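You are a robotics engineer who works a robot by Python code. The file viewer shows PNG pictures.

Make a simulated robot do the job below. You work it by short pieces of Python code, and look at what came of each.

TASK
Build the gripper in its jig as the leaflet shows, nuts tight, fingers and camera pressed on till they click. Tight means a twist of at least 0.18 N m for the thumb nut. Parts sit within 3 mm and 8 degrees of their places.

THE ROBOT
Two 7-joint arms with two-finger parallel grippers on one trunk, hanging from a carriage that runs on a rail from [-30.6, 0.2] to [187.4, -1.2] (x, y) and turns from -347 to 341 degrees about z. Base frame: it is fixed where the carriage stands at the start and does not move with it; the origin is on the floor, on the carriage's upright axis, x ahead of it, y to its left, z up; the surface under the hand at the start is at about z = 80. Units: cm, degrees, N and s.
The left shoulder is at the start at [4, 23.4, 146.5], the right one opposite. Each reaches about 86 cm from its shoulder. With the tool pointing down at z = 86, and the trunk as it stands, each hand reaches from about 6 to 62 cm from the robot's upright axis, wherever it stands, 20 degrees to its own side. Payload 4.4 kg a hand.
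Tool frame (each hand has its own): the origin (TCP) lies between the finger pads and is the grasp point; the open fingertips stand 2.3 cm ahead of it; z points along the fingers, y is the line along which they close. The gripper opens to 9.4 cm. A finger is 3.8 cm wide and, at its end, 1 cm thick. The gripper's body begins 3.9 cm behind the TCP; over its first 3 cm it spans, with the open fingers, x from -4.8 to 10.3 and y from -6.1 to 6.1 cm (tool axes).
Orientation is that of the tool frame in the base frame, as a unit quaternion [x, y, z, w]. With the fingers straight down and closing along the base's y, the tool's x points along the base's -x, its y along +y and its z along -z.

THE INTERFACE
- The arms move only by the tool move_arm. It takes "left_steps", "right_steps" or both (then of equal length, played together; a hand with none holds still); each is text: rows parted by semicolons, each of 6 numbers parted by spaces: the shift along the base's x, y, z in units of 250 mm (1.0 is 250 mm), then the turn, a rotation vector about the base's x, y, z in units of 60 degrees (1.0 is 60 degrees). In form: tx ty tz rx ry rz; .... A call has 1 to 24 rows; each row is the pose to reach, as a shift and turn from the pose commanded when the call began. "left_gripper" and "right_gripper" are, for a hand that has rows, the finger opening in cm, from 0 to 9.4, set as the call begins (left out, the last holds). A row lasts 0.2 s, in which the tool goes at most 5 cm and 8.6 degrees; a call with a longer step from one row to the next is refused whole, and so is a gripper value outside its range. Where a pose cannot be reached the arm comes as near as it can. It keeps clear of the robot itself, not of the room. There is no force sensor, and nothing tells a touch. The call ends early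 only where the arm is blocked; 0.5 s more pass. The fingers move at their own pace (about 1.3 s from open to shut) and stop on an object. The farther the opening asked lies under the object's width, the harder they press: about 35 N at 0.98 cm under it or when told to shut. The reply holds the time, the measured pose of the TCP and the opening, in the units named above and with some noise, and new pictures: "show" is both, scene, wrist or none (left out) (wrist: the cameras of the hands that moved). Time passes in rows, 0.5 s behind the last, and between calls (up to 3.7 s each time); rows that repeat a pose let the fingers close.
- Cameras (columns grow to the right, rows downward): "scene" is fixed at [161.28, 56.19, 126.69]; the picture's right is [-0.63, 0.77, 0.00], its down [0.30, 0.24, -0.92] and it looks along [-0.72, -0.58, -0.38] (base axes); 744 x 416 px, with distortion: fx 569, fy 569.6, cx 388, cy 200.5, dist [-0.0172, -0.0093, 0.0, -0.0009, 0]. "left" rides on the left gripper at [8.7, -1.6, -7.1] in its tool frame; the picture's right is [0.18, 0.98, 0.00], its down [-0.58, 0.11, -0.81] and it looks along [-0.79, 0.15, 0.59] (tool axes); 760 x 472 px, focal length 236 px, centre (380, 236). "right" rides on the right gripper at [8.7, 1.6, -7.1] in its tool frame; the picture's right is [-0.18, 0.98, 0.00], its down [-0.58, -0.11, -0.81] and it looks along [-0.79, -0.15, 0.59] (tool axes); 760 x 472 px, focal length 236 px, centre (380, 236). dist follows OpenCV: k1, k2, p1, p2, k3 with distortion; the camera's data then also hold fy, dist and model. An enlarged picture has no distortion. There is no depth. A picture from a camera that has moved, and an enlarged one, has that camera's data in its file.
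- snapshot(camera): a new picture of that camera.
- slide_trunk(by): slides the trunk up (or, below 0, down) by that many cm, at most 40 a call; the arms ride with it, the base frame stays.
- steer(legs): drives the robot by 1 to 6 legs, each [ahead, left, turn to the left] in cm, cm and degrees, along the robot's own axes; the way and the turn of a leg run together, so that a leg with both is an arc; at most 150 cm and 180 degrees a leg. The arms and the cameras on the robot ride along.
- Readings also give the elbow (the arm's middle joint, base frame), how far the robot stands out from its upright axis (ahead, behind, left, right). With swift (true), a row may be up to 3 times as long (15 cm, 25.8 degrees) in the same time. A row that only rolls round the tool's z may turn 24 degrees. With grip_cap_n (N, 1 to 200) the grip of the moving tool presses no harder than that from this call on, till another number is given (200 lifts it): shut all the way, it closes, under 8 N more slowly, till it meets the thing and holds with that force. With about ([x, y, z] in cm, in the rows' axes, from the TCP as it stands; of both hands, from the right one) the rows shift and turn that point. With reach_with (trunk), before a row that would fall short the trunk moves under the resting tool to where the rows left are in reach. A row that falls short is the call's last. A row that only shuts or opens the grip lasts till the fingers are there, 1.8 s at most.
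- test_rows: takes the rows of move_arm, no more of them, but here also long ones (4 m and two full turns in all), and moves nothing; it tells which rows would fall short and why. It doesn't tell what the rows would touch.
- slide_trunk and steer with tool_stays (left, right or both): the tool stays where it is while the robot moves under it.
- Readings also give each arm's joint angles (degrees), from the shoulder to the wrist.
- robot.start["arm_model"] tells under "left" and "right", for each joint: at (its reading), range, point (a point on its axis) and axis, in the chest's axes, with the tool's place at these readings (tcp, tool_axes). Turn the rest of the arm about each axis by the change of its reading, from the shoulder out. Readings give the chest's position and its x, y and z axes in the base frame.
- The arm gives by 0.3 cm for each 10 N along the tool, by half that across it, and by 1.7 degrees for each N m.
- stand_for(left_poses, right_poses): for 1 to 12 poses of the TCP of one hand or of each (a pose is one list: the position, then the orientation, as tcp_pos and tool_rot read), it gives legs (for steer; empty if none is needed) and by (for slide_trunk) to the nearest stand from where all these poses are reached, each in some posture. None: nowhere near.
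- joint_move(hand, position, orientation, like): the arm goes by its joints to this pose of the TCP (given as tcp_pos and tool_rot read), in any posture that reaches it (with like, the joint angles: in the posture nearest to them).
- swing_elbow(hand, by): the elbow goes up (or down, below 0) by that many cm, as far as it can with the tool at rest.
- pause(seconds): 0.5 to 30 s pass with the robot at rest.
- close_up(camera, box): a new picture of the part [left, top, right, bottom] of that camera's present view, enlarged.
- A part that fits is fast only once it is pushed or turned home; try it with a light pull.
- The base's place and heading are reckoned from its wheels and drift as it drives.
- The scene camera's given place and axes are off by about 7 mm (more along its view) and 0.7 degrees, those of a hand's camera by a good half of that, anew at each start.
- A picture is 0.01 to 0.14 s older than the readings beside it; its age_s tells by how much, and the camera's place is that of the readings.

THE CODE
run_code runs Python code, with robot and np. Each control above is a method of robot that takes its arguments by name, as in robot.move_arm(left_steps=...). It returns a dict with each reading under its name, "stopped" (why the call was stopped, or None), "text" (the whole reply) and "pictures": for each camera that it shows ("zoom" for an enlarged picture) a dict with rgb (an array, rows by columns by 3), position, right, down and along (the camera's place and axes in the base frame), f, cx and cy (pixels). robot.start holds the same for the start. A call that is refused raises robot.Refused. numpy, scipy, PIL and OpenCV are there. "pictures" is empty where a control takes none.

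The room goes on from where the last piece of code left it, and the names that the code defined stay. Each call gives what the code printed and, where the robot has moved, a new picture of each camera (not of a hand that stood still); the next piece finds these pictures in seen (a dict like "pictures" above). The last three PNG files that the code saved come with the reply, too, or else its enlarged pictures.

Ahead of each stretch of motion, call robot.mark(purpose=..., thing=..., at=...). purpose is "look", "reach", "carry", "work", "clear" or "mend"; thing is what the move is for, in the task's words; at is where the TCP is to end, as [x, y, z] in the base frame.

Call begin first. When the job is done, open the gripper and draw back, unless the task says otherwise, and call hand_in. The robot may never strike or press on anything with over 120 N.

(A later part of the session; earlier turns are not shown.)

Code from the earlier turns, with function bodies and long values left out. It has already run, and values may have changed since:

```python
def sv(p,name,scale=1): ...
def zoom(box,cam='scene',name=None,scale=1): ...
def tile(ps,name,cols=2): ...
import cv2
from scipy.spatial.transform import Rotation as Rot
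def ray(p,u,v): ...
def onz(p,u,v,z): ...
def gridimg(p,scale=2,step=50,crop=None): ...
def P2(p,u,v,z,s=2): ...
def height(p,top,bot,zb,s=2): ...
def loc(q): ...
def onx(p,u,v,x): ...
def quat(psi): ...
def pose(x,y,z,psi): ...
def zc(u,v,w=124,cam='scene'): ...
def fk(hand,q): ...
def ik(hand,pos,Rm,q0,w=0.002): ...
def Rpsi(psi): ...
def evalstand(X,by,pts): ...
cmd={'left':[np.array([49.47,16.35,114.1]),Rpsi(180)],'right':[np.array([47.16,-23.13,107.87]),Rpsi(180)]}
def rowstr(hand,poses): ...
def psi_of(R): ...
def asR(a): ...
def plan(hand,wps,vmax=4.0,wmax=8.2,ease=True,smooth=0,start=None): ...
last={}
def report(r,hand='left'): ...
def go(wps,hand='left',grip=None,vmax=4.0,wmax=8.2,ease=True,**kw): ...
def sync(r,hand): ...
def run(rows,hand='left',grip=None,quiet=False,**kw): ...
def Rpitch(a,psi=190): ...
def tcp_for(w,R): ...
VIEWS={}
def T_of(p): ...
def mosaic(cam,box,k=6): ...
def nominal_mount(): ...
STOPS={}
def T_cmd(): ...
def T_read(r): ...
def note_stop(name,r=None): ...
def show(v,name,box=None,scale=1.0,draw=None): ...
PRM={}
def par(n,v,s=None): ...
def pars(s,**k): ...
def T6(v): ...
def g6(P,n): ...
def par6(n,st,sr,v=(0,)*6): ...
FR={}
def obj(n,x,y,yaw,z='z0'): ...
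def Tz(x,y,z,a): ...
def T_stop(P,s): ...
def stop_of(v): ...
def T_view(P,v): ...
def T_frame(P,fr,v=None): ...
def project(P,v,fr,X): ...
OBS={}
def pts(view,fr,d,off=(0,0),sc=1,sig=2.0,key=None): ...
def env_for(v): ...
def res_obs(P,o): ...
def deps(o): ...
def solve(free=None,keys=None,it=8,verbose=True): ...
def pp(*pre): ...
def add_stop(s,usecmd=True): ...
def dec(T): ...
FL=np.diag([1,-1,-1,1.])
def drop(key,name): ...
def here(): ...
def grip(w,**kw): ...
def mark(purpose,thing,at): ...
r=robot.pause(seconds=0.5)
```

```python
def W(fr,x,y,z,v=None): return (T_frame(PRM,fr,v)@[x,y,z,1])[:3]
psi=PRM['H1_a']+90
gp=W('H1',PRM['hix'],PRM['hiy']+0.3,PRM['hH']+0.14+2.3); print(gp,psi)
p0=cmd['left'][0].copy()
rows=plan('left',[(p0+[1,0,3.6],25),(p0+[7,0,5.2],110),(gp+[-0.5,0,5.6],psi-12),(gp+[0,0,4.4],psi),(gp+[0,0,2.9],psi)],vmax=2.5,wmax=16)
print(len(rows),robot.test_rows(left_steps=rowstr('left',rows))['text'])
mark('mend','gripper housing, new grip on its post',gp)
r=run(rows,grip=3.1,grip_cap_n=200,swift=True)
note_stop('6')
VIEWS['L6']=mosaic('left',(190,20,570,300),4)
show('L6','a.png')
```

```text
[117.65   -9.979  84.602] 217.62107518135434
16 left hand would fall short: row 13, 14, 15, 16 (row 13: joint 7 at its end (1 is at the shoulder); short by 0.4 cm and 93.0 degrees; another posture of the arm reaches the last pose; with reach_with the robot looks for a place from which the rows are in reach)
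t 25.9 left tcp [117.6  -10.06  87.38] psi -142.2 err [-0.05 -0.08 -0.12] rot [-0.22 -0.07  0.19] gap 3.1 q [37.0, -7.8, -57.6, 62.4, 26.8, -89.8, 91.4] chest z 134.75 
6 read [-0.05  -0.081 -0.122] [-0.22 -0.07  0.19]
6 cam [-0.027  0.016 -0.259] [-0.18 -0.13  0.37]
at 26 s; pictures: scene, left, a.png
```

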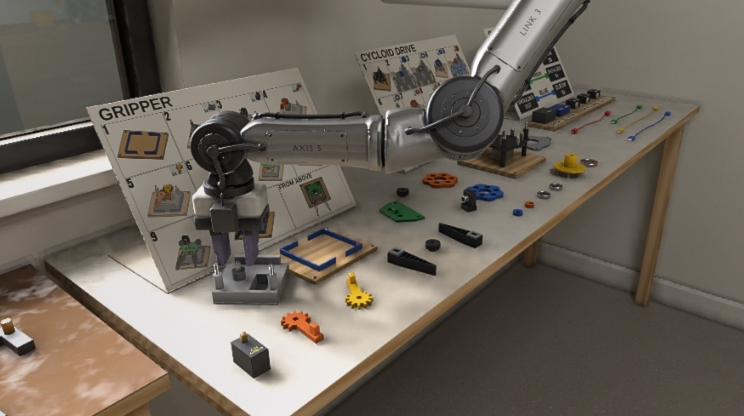

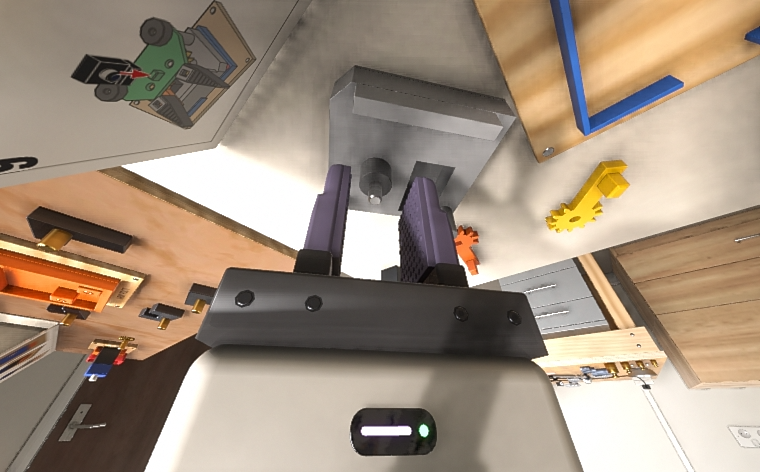

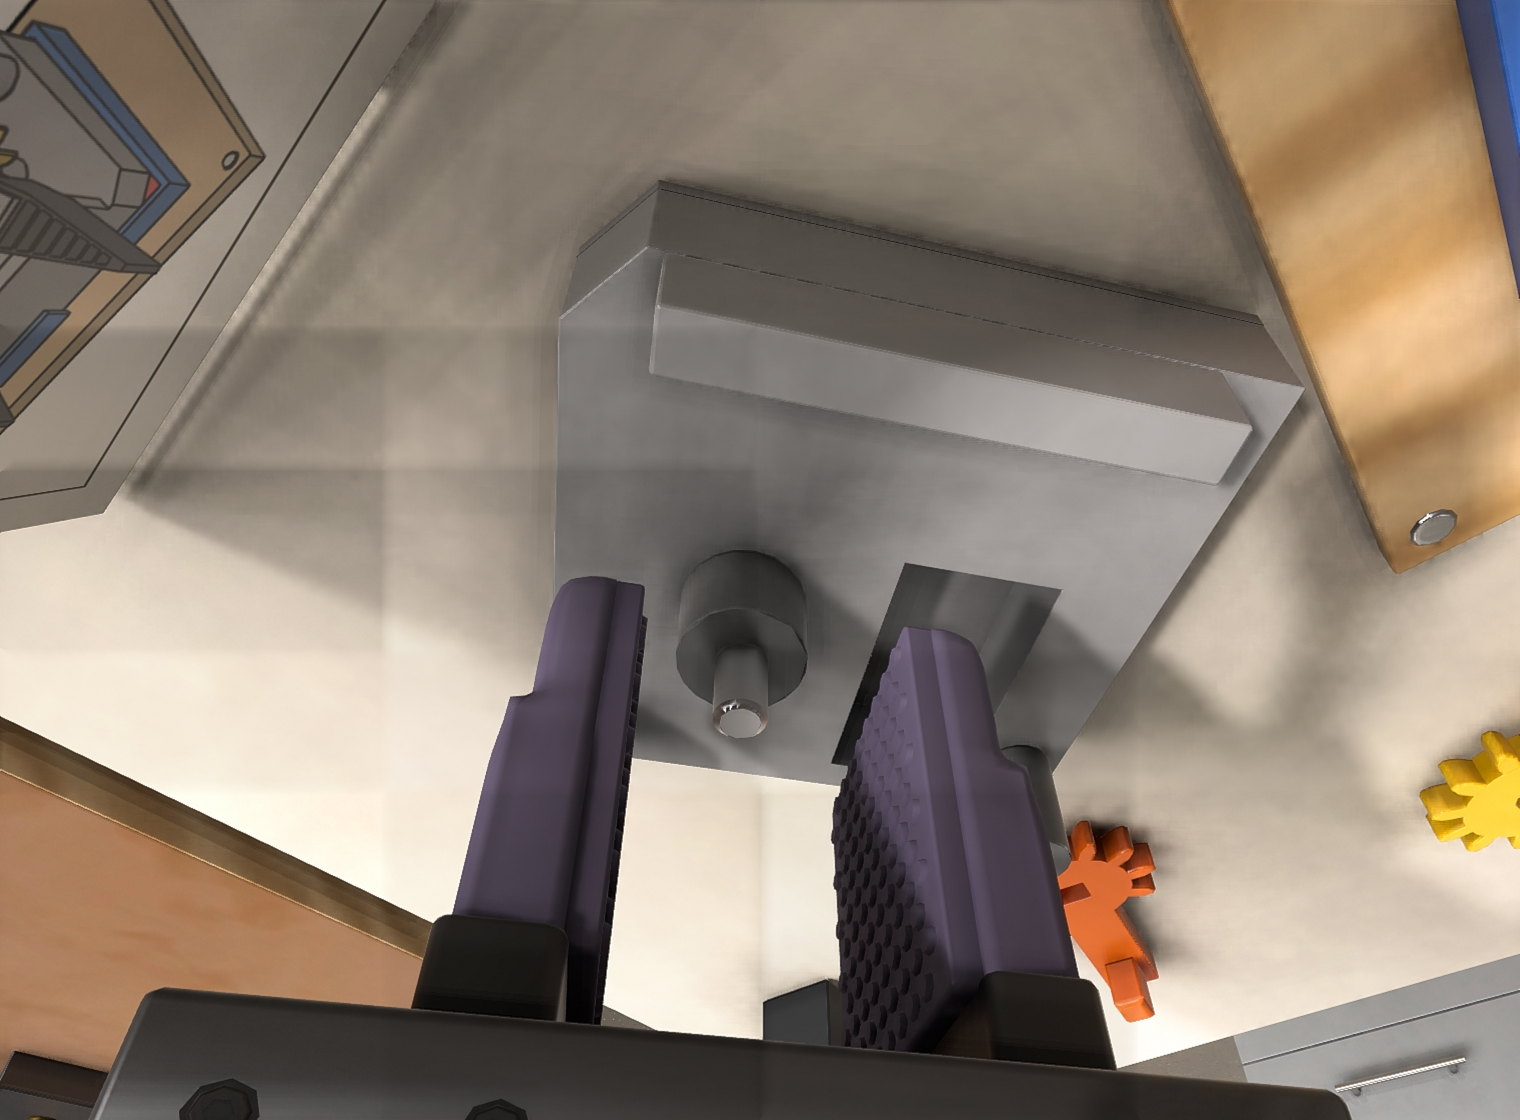

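```python
def rowstr(hand,poses):
    p0,R0=cmd[hand]; out=[]; prev=np.zeros(3)
    for p,R in poses:
        d=(np.array(p)-p0)/25; rv=np.degrees(Rot.from_matrix(R@R0.T).as_rotvec()); n=np.linalg.norm(rv)
        if n>1e-6: rv=min([rv,rv*(n-360)/n,rv*(n+360)/n],key=lambda c:np.linalg.norm(c-prev))
        prev=rv
        out.append(' '.join('%.6f'%v for v in np.r_[d,rv/60]))
    return '; '.join(out)
add_stop('6')
pts('L6','H1',{'-hW+hch,hD,hH':(647,247),'-hW,hD-hch,hH':(559,320),'-hW+hch,hD,0':(660,180),'hW,hD,hH':(1304,388),'hW,hD,0':(1257,315),'-hrx,hry1,hrz':(658,305),'hrx,hry1,hrz':(1250,426),'-hrx,hry0,hrz':(650,373),'hrx,hry0,hrz':(1217,485),'hpx0,hpy1,hH':(905,563),'hpx1,hpy1,hH':(1061,589),'hpx0,hpy0,hH':(832,763),'hix,hiy,hiz':(739,718)},sig=1.5)
pts('L6','J',{'jsx,-jsy,jsz':(1434,528),'jbx,-jby,jB':(1397,574)},sig=1.5)
solve(it=10,verbose=False); pp('mnt','z0','H1','J_','h'); print(res_obs(PRM,OBS[('L6','H1','p')]).round(1),res_obs(PRM,OBS[('L6','J','p')]).round(1))
def err(s): 
    T=T_stop(PRM,s); e=(T[:3,3]-STOPS[s]['cmd'][:3,3]); a=np.degrees(Rot.from_matrix(T[:3,:3]@STOPS[s]['cmd'][:3,:3].T).as_rotvec()); print(s,'true',T[:3,3].round(3),'psi %.2f'%psi_of(T),'true-cmd',e.round(3),a.round(2)); return e,a
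err('6')
print('housing in hand',dec(np.linalg.inv(T_stop(PRM,'6')@FL)@T_frame(PRM,'H1')))
print('post in tool',(np.linalg.inv(T_stop(PRM,'6'))@np.r_[W('H1',PRM['hix'],PRM['hiy'],PRM['hH']),1]).round(3))
```

```text
mnt_0=0.185(0.016)  mnt_1=-0.202(0.035)  mnt_2=-0.372(0.038)  mnt_3=0.281(0.061)  mnt_4=-0.240(0.084)  mnt_5=-0.254(0.051)
z0=80.053(0.057)
H1_x=116.525(0.036)  H1_y=-8.630(0.037)  H1_a=127.540(0.125)
J_x=102.318(0.041)  J_y=-8.137(0.039)  J_a=-0.368(0.098)
hW=4.785(0.012)  hD=4.389(0.012)  hH=2.109(0.014)  hpx0=0.509(0.010)  hpx1=3.082(0.015)  hpy0=-3.782(0.015)  hpy1=0.819(0.011)  hsx=4.005(0.014)  hsy=-3.189(0.013)  hsz=6.107(0.021)  hix=-1.798(0.016)  hiy=-0.367(0.017)  hiz=4.766(0.023)  hrx=3.578(0.011)  hry0=3.627(0.013)  hry1=4.374(0.014)  hrz=3.481(0.018)  hch=0.995(0.012)  hpz=0.279(0.043)
[ 0.3  0.4  0.6 -1.5  0.1  0.6  0.5 -0.1 -1.8 -0.8 -1.4  0.2  1.7  1.3  0.   0.4 -0.8 -1.6  0.1 -0.4  0.7  0.5 -1.  -0.4  1.4  0.9] [-268.3 -778.7 -331.1 -834.6]
6 true [117.565  -9.986  87.374] psi -142.17 true-cmd [-0.085 -0.007 -0.128] [-0.15 -0.08  0.21]
housing in hand [ -0.014  -1.73   -7.316  -0.154  -0.108 -90.293]
post in tool [-0.372 -0.075  5.212  1.   ]
at 26 s; pictures: none, as the robot has not moved
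```

```python
pts('L6','J',{'jsx,jsy,jsz':(1434,528),'jbx,jby,jB':(1397,574)},sig=1.5)
solve(it=6,verbose=False); print(res_obs(PRM,OBS[('L6','J','p')]).round(1))
tgt=cmd['left'][0]+[0.07,-0.04,-2.82]
mark('reach','gripper housing',tgt)
r=go([(tgt,217.5)],vmax=1.2)
r=grip(0)
if 1.5<r['left_finger_gap']<2.3:
    mark('carry','gripper housing',tgt+[0,0,2.6])
    r=go([(tgt+[0,0,2.6],217.5)],vmax=1.1)
VIEWS['S7']=mosaic('scene',(188,205,312,314),6); show('S7','a.png',scale=1.6)
```

```text
[ 0.  -0.1  0.3 -0.2]
t 27.1 left tcp [117.79 -10.15  84.74] psi -142.2 err [ 0.07 -0.13  0.06] rot [-0.07 -0.15  0.31] gap 3.1 q [36.7, -9.3, -57.9, 56.3, 26.0, -85.1, 89.7] chest z 134.75 
t 27.8 left tcp [117.8  -10.13  84.74] psi -142.2 err [ 0.08 -0.11  0.06] rot [-0.07 -0.15  0.31] gap 1.91 q [36.7, -9.3, -57.9, 56.3, 26.0, -85.1, 89.7] chest z 134.75 
t 29.0 left tcp [117.62 -10.16  87.1 ] psi -142.2 err [-0.1  -0.14 -0.18] rot [-0.07 -0.15  0.31] gap 1.9 q [37.6, -7.7, -58.5, 61.8, 27.6, -89.2, 91.7] chest z 134.74
at 29 s; pictures: scene, left, a.png
```

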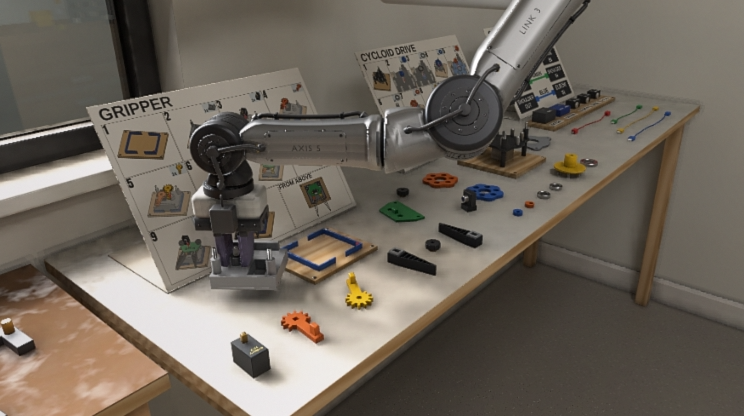

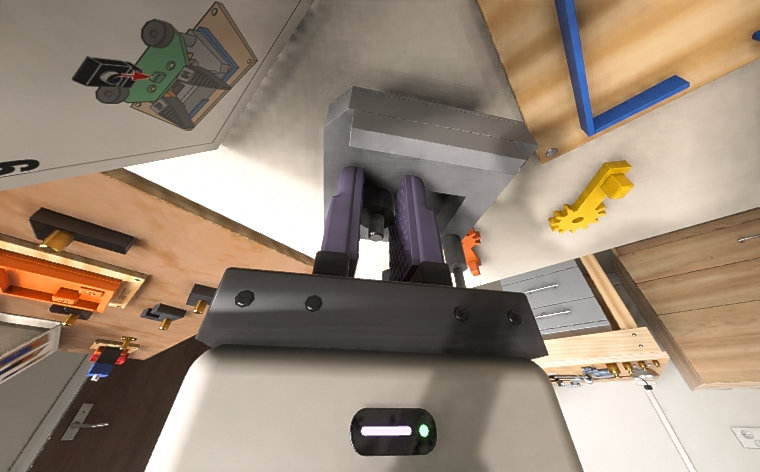

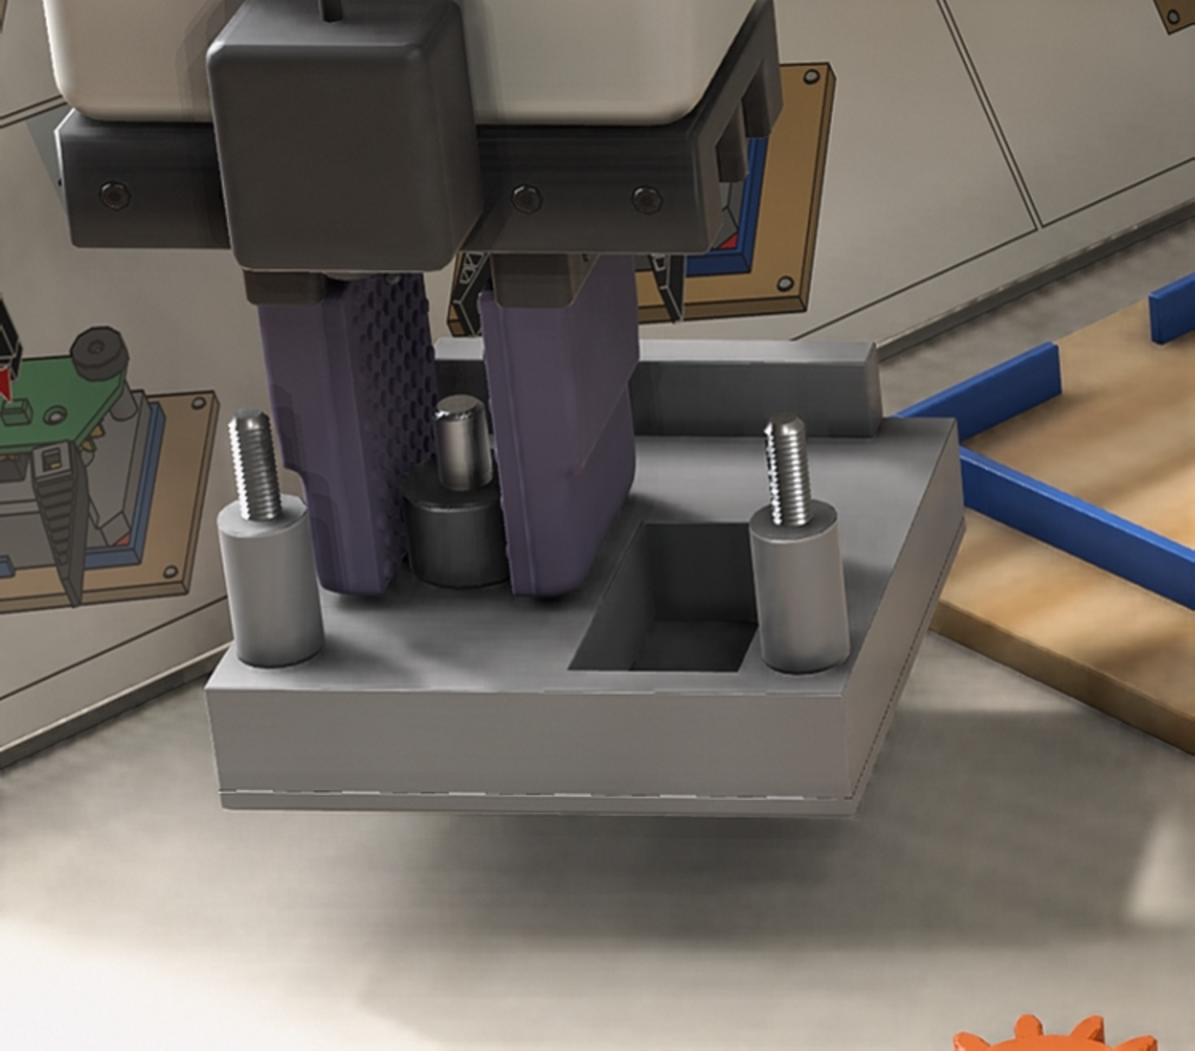

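```python
p0=cmd['left'][0].copy()
tgt=np.array([100.52,-8.13,86.95]); psi=90+PRM['J_a']
rows=plan('left',[(p0+[-4,0.7,1.4],187),(tgt+[2.5,0,1.3],110),(tgt,psi)],vmax=2.2)
mark('carry','gripper housing',tgt)
r=run(rows)
note_stop('8')
VIEWS['L8']=mosaic('left',(250,0,630,280),4)
VIEWS['S8']=mosaic('scene',(262,180,386,290),6)
show('L8','a.png'); show('S8','b.png',scale=1.8)
```

```text
t 33.0 left tcp [100.53  -8.08  86.92] psi 90.0 err [ 0.01  0.05 -0.03] rot [-0.16  0.    0.37] gap 1.9 q [43.4, 6.7, -93.4, 95.4, 43.0, -86.6, 1.5] chest z 134.78 
8 read [ 0.01  0.05 -0.03] [-0.16  0.    0.37]
8 cam [-0.105 -0.001 -0.033] [-0.19  0.05  0.44]
at 33 s; pictures: scene, left, a.png, b.png
```

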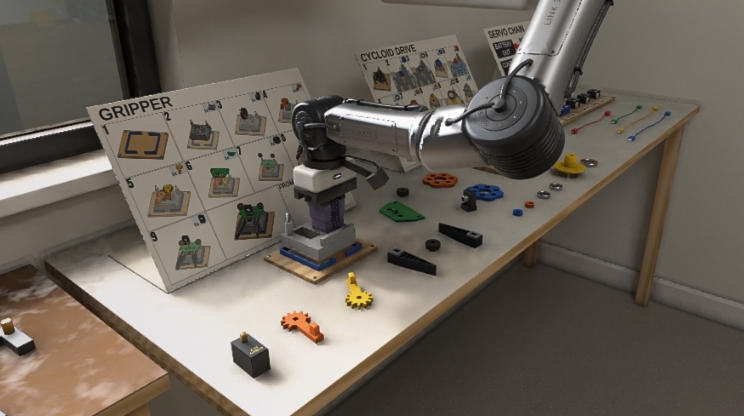

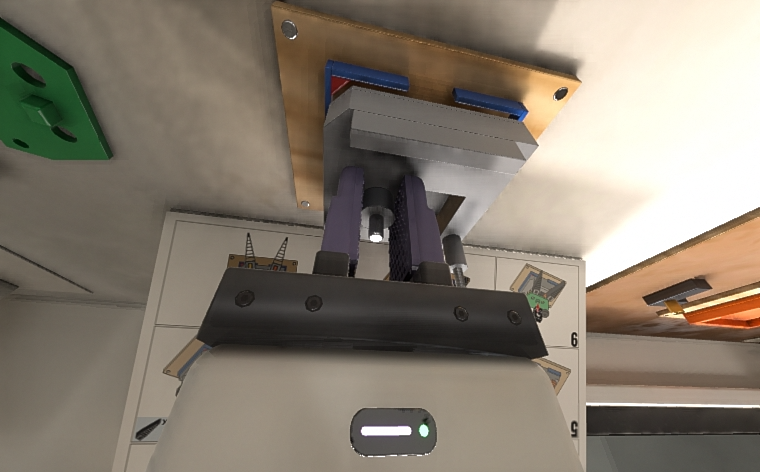

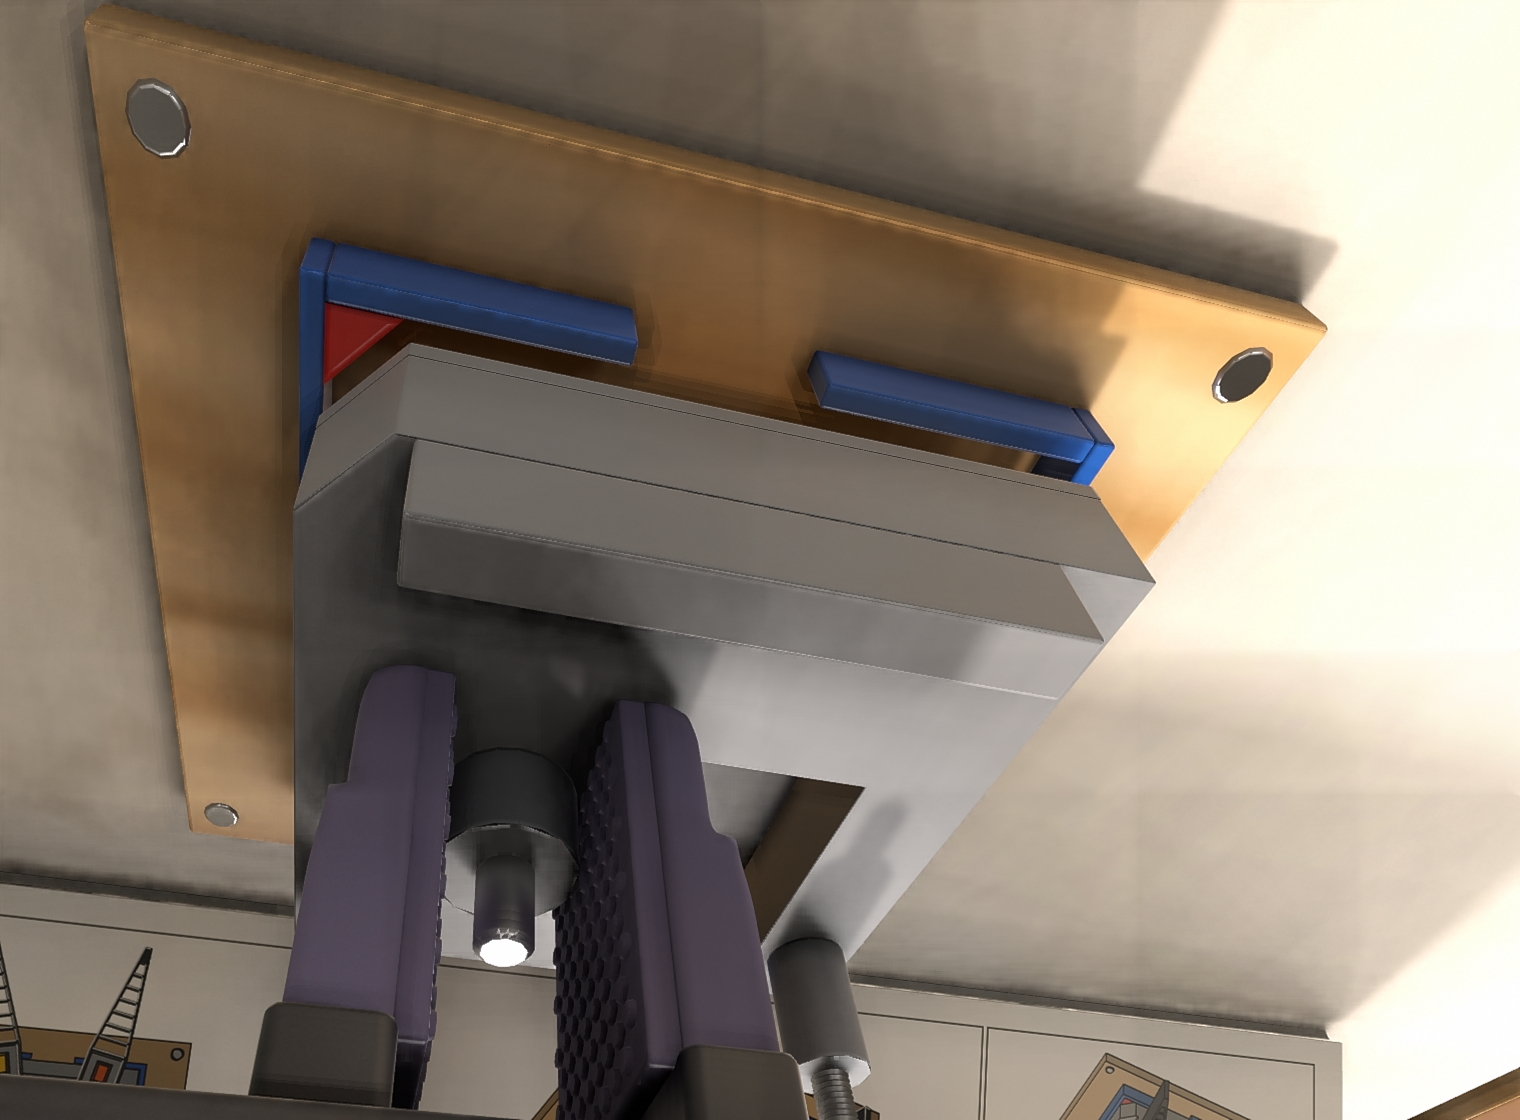

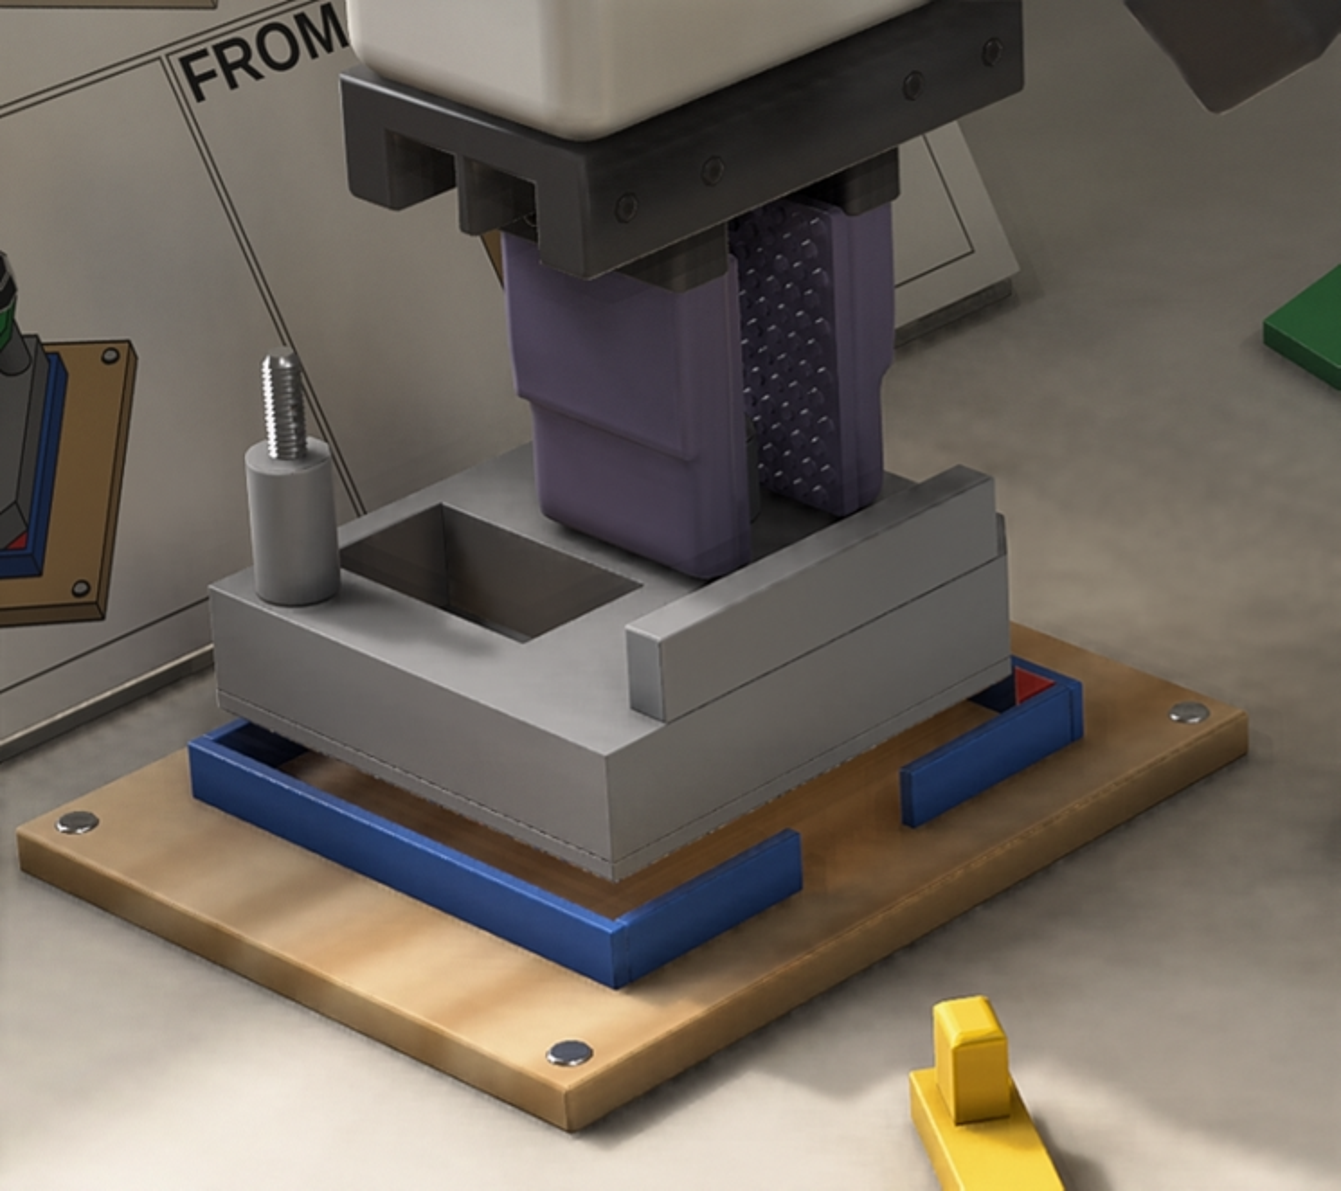

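```python
def held(n,T,st=0.5,sr=3): FR[n]=('rel','tool',T); par6(n,st,sr)
add_stop('8')
held('Hh',FL@Tz(0,-1.8,-4.65,-90))
pts('L8','Hh',{'-hW+hch,hD,hH':(397,434),'-hW,hD-hch,hH':(294,512),'-hW+hch,hD,0':(410,343),'hW,hD,hH':(1156,582),'hW,hD,0':(1091,486),'-hrx,hry1,hrz':(404,515),'hrx,hry1,hrz':(1104,642),'-hrx,hry0,hrz':(398,585),'hrx,hry0,hrz':(1057,700),'hpx1,hpy1,hH':(865,787),'hix,hiy,hiz':(503,951)},sig=1.5)
pts('L8','J',{'-jsx,jsy,jsz':(158,118),'jsx,jsy,jsz':(1242,375),'-jsx,-jsy,jsz':(221,815),'jbx,jby,jB':(1328,329),'-jbx,-jby,jB':(191,831),'-jW,jD,jH':(301,266),'-jW,jD,jB':(312,237),'jW,jD,jH':(1115,446),'jW,jD,jB':(1087,408),'-jW+jt,jD-jt,jH':(325,302)},sig=1.5)
pts('S8','Hh',{'hW,hD,hH':(607,755),'hW,hD,0':(614,881),'hW,-hD,hH':(208,586),'hW,-hD,0':(218,707),'hpx0,hpy0,hH':(441,503),'hpx0,hpy1,hH':(643,585),'hpx1,hpy1,hH':(527,642),'hsx,hsy,hsz':(280,353),'hrx,hry1,hrz':(659,641),'hrx,hry0,hrz':(625,627),'-hrx,hry1,hrz':(994,477),'-hrx,hry0,hrz':(961,463),'-hW+hch,hD,0':(1011,674)},(0,0),1.8,sig=1.)
pts('S8','J',{'jsx,-jsy,jsz':(76,822),'jsx,jsy,jsz':(569,1051),'-jsx,jsy,jsz':(1189,712)},(0,0),1.8,sig=1.)
pts('S8','tool',{'td,te2,tg':(626,208),'td,te1,tg':(713,169),'td,-te1,tg':(912,85),'td,-te2,tg':(992,51)},(0,0),1.8,sig=1.)
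def resid(*views):
    for k,o in OBS.items():
        if o['view'] in views:
            r=res_obs(PRM,o)
            bad=[(n,e.round(0).tolist()) for n,e in zip(o['names'],r.reshape(-1,2)) if np.abs(e).max()>2.2*o['sig']] if o['kind']=='p' else len(r)
            print(o['view'],o['fr'],o['kind'],'rms %.2f'%np.sqrt(np.mean(r**2)),'med %.2f'%np.median(np.abs(r)),bad)
solve(it=10,verbose=False); resid('L8','S8'); pp('mnt','z0','J_','Hh','j','hW','hD')
err('8')
print('housing in jig',dec(np.linalg.inv(T_frame(PRM,'J'))@T_frame(PRM,'Hh','L8')))
```

```text
L8 Hh p rms 0.76 med 0.64 []
L8 J p rms 0.71 med 0.42 []
S8 Hh p rms 0.66 med 0.31 []
S8 J p rms 0.47 med 0.30 []
S8 tool p rms 0.42 med 0.25 []
mnt_0=0.187(0.014)  mnt_1=-0.202(0.034)  mnt_2=-0.373(0.036)  mnt_3=0.281(0.057)  mnt_4=-0.249(0.078)  mnt_5=-0.246(0.048)
z0=80.048(0.055)
J_x=102.318(0.035)  J_y=-8.127(0.035)  J_a=-0.399(0.090)
Hh_0=0.005(0.013)  Hh_1=0.067(0.021)  Hh_2=0.039(0.045)  Hh_3=0.129(0.135)  Hh_4=-0.040(0.125)  Hh_5=-0.270(0.118)
jW=5.127(0.012)  jD=4.724(0.012)  jB=0.697(0.018)  jH=1.697(0.018)  jsx=6.790(0.016)  jsy=5.494(0.014)  jsz=0.755(0.017)  jbx=7.458(0.017)  jby=6.150(0.016)  jt=0.287(0.006)
hW=4.785(0.011)
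hD=4.392(0.011)
8 true [100.494  -8.145  86.955] psi 89.91 true-cmd [-0.026 -0.015  0.005] [-0.12  0.02  0.28]
housing in jig [-0.021  0.036  2.295  0.008 -0.018  0.042]
at 33 s; pictures: none, as the robot has not moved
```

```python
def track(vo,vn,fr,S_=30,rad=16,thr=0.72,frn=None,sig=None,key=None):
    o=OBS[key or (vo,fr,'p')]; frn=frn or fr; X=np.array(eval(o['code'],env_for(vo),PRM),float); Xn=np.array(eval(o['code'],env_for(vn),PRM),float); d={}
    A=cv2.GaussianBlur(VIEWS[vo]['rgb'].astype(np.float32),(0,0),.7); B=cv2.GaussianBlur(VIEWS[vn]['rgb'].astype(np.float32),(0,0),.7)
    for n,x,xn,uv in zip(o['names'],X,Xn,o['uv']):
        e=np.array([[0,0,0],[.1,0,0],[0,.1,0]]); a=project(PRM,vo,fr,x+e); b=project(PRM,vn,frn,xn+e)
        L=np.eye(2) if fr=='tool' else (a[1:]-a[0]).T@np.linalg.inv((b[1:]-b[0]).T)
        M=np.c_[L,uv-.5-L@[rad,rad]]
        t=cv2.warpAffine(A,M,(2*rad+1,)*2,flags=cv2.INTER_LINEAR|cv2.WARP_INVERSE_MAP,borderMode=cv2.BORDER_REPLICATE)
        c=np.round(b[0]-.5).astype(int); x0,y0=c-rad-S_
        if x0<0 or y0<0 or x0+2*(rad+S_)+1>B.shape[1] or y0+2*(rad+S_)+1>B.shape[0]: continue
        m=cv2.matchTemplate(B[y0:y0+2*(rad+S_)+1,x0:x0+2*(rad+S_)+1],t,cv2.TM_CCOEFF_NORMED)
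        j,i=np.unravel_index(m.argmax(),m.shape)
        if m[j,i]<thr or min(i,j)==0 or max(i,j)==2*S_: continue
        di=(m[j,i-1]-m[j,i+1])/(2*(m[j,i-1]-2*m[j,i]+m[j,i+1])); dj=(m[j-1,i]-m[j+1,i])/(2*(m[j-1,i]-2*m[j,i]+m[j+1,i]))
        d[n]=(x0+i+di+rad,y0+j+dj+rad)
    if d: pts(vn,frn,d,sig=sig or o['sig'])
    print('track',vo,vn,fr,len(d),'of',len(X))
def vkeys(*views): return [k for k,o in OBS.items() if o['view'] in views]
def clone(new,old):
    FR[new]=FR[old]; par6(new,0.3,2,g6(PRM,old))
tgt=cmd['left'][0]+[0.02,-0.035,-0.82]
mark('carry','gripper housing',tgt-[0,0,.8])
r=go([(tgt,cmd['left'][1])],vmax=.45)
note_stop('9'); add_stop('9'); clone('Hh9','Hh')
VIEWS['L9']=mosaic('left',(250,0,630,280),4)
VIEWS['S9']=mosaic('scene',(262,180,386,290),6)
track('L8','L9','J');track('L8','L9','Hh',frn='Hh9');track('S8','S9','Hh',frn='Hh9');track('S8','S9','tool')
solve(free=['st9','Hh9'],keys=vkeys('L9','S9')); err('9'); pp('Hh9')
print('housing in jig',dec(np.linalg.inv(T_frame(PRM,'J'))@T_frame(PRM,'Hh9','L9')))
show('S9','a.png',(0,200,745,660),scale=1.8)
```

```text
t 34.0 left tcp [100.56  -8.15  86.17] psi 90.0 err [0.02 0.02 0.04] rot [-0.16  0.    0.37] gap 1.9 q [42.9, 6.5, -93.7, 94.2, 42.5, -85.5, 1.1] chest z 134.78 
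9 read [0.02  0.015 0.04 ] [-0.16  0.    0.37]
9 cam [-0.196 -0.066 -0.123] [-0.12  0.04  0.49]
track L8 L9 J 10 of 10
track L8 L9 Hh 10 of 11
track S8 S9 Hh 11 of 13
track S8 S9 tool 4 of 4
L9 J p rms 0.77 med 0.49 []
L9 Hh9 p rms 4.72 med 0.71 [('-hW+hch,hD,0', [6.0, -20.0])]
S9 Hh9 p rms 5.54 med 0.74 [('hW,-hD,hH', [-4.0, -1.0]), ('hW,-hD,0', [13.0, 22.0])]
S9 tool p rms 0.45 med 0.37 []
9 true [100.465  -8.151  86.119] psi 89.95 true-cmd [-0.075  0.014 -0.011] [-0.13  0.    0.32]
Hh9_0=-0.001(0.012)  Hh9_1=0.067(0.011)  Hh9_2=0.041(0.012)  Hh9_3=0.159(0.143)  Hh9_4=0.054(0.147)  Hh9_5=-0.285(0.103)
housing in jig [-0.054  0.031  1.462  0.031  0.057  0.066]
at 34 s; pictures: scene, left, a.png
```

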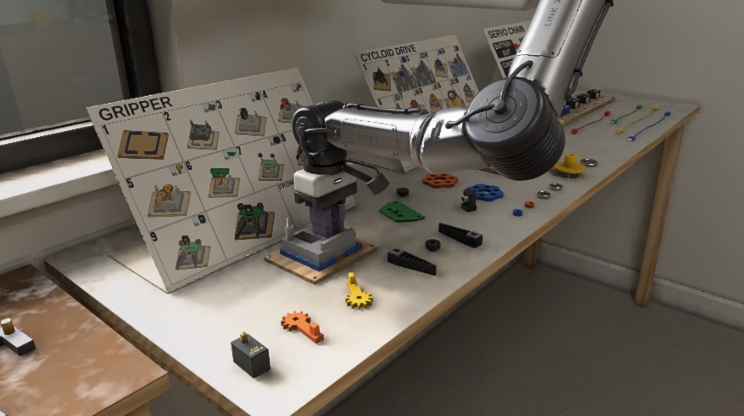

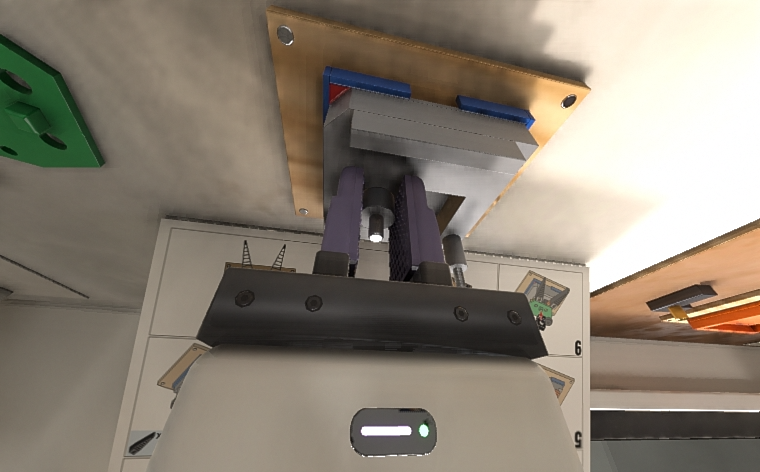

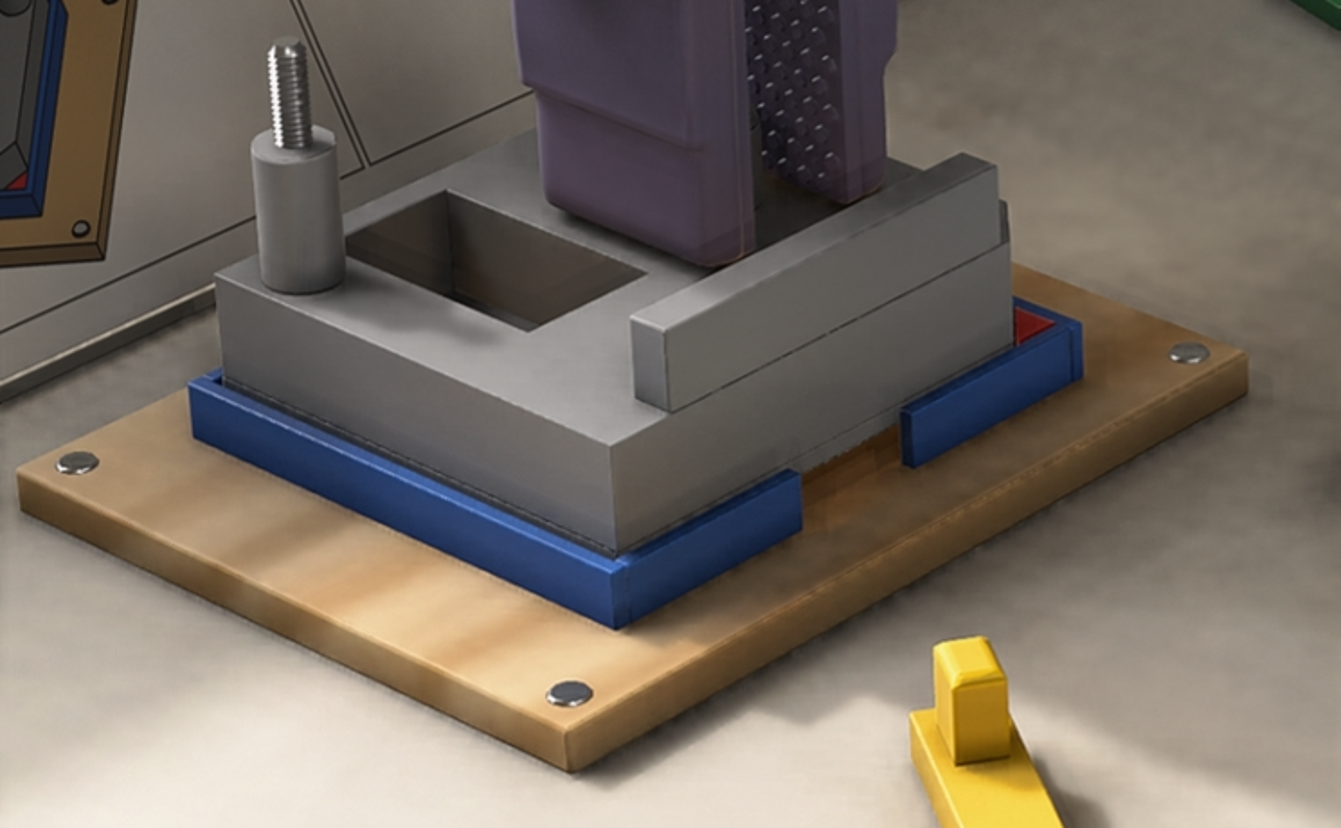

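```python
tgt=cmd['left'][0]+[0.04,-0.02,-0.86]
r=go([(tgt,cmd['left'][1])],vmax=.45)
seat_ok=r['left_tcp_pos'][2]<85.55
print(seat_ok); pp('V0','v')
if seat_ok:
    mark('clear','gripper housing',tgt+[0,0,4.8])
    r=grip(3.0)
    psi=PRM['V0_a']+90; gp=W('V0',0,1.18,PRM['vH']-1.03+2.3); print(gp,psi)
    rows=plan('left',[(tgt+[0,0,5.0],cmd['left'][1]),(tgt+[4,2,6.8],120),(gp+[-2,-1,6],psi-12),(gp+[0,0,3.6],psi),(gp+[0,0,1.5],psi)],vmax=3.4,wmax=15)
    t=robot.test_rows(left_steps=rowstr('left',rows))['text']; print(len(rows),t)
    if 'every' in t:
        mark('reach','servo',gp)
        r=run(rows,grip=3.5,swift=True)
        note_stop('10')
        VIEWS['L10']=mosaic('left',(110,0,610,290),3); VIEWS['S10']=mosaic('scene',(262,205,386,290),6)
        show('L10','a.png'); show('S10','b.png',scale=2)
```

```text
t 34.8 left tcp [100.58  -8.35  85.41] psi 90.0 err [ 0.   -0.16  0.14] rot [-0.08  0.08  0.37] gap 1.9 q [42.5, 6.2, -93.9, 92.9, 42.2, -84.8, 0.6] chest z 134.8 
True
V0_x=128.080(0.045)  V0_y=5.661(0.041)  V0_a=175.381(0.214)
vW=1.216(0.009)  vL=2.244(0.010)  vH=3.024(0.019)
t 35.6 left tcp [100.51  -8.27  85.36] psi 90.0 err [-0.07 -0.08  0.09] rot [0.   0.   0.37] gap 2.99 q [42.4, 6.2, -94.0, 92.7, 42.0, -84.7, 0.7] chest z 134.78 
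[127.985   4.485  84.342] 265.3808637942526
15 every row is in reach
t 39.3 left tcp [127.96   4.58  85.79] psi -94.5 err [-0.03  0.1  -0.05] rot [-0.01 -0.16  0.16] gap 3.45 q [40.8, -0.9, -41.5, 50.9, 25.2, -84.7, 117.4] chest z 134.57 
10 read [-0.025  0.095 -0.052] [-0.01 -0.16  0.16]
10 cam [-0.149  0.174 -0.155] [-0.14 -0.09  0.34]
at 39 s; pictures: scene, left, a.png, b.png
```

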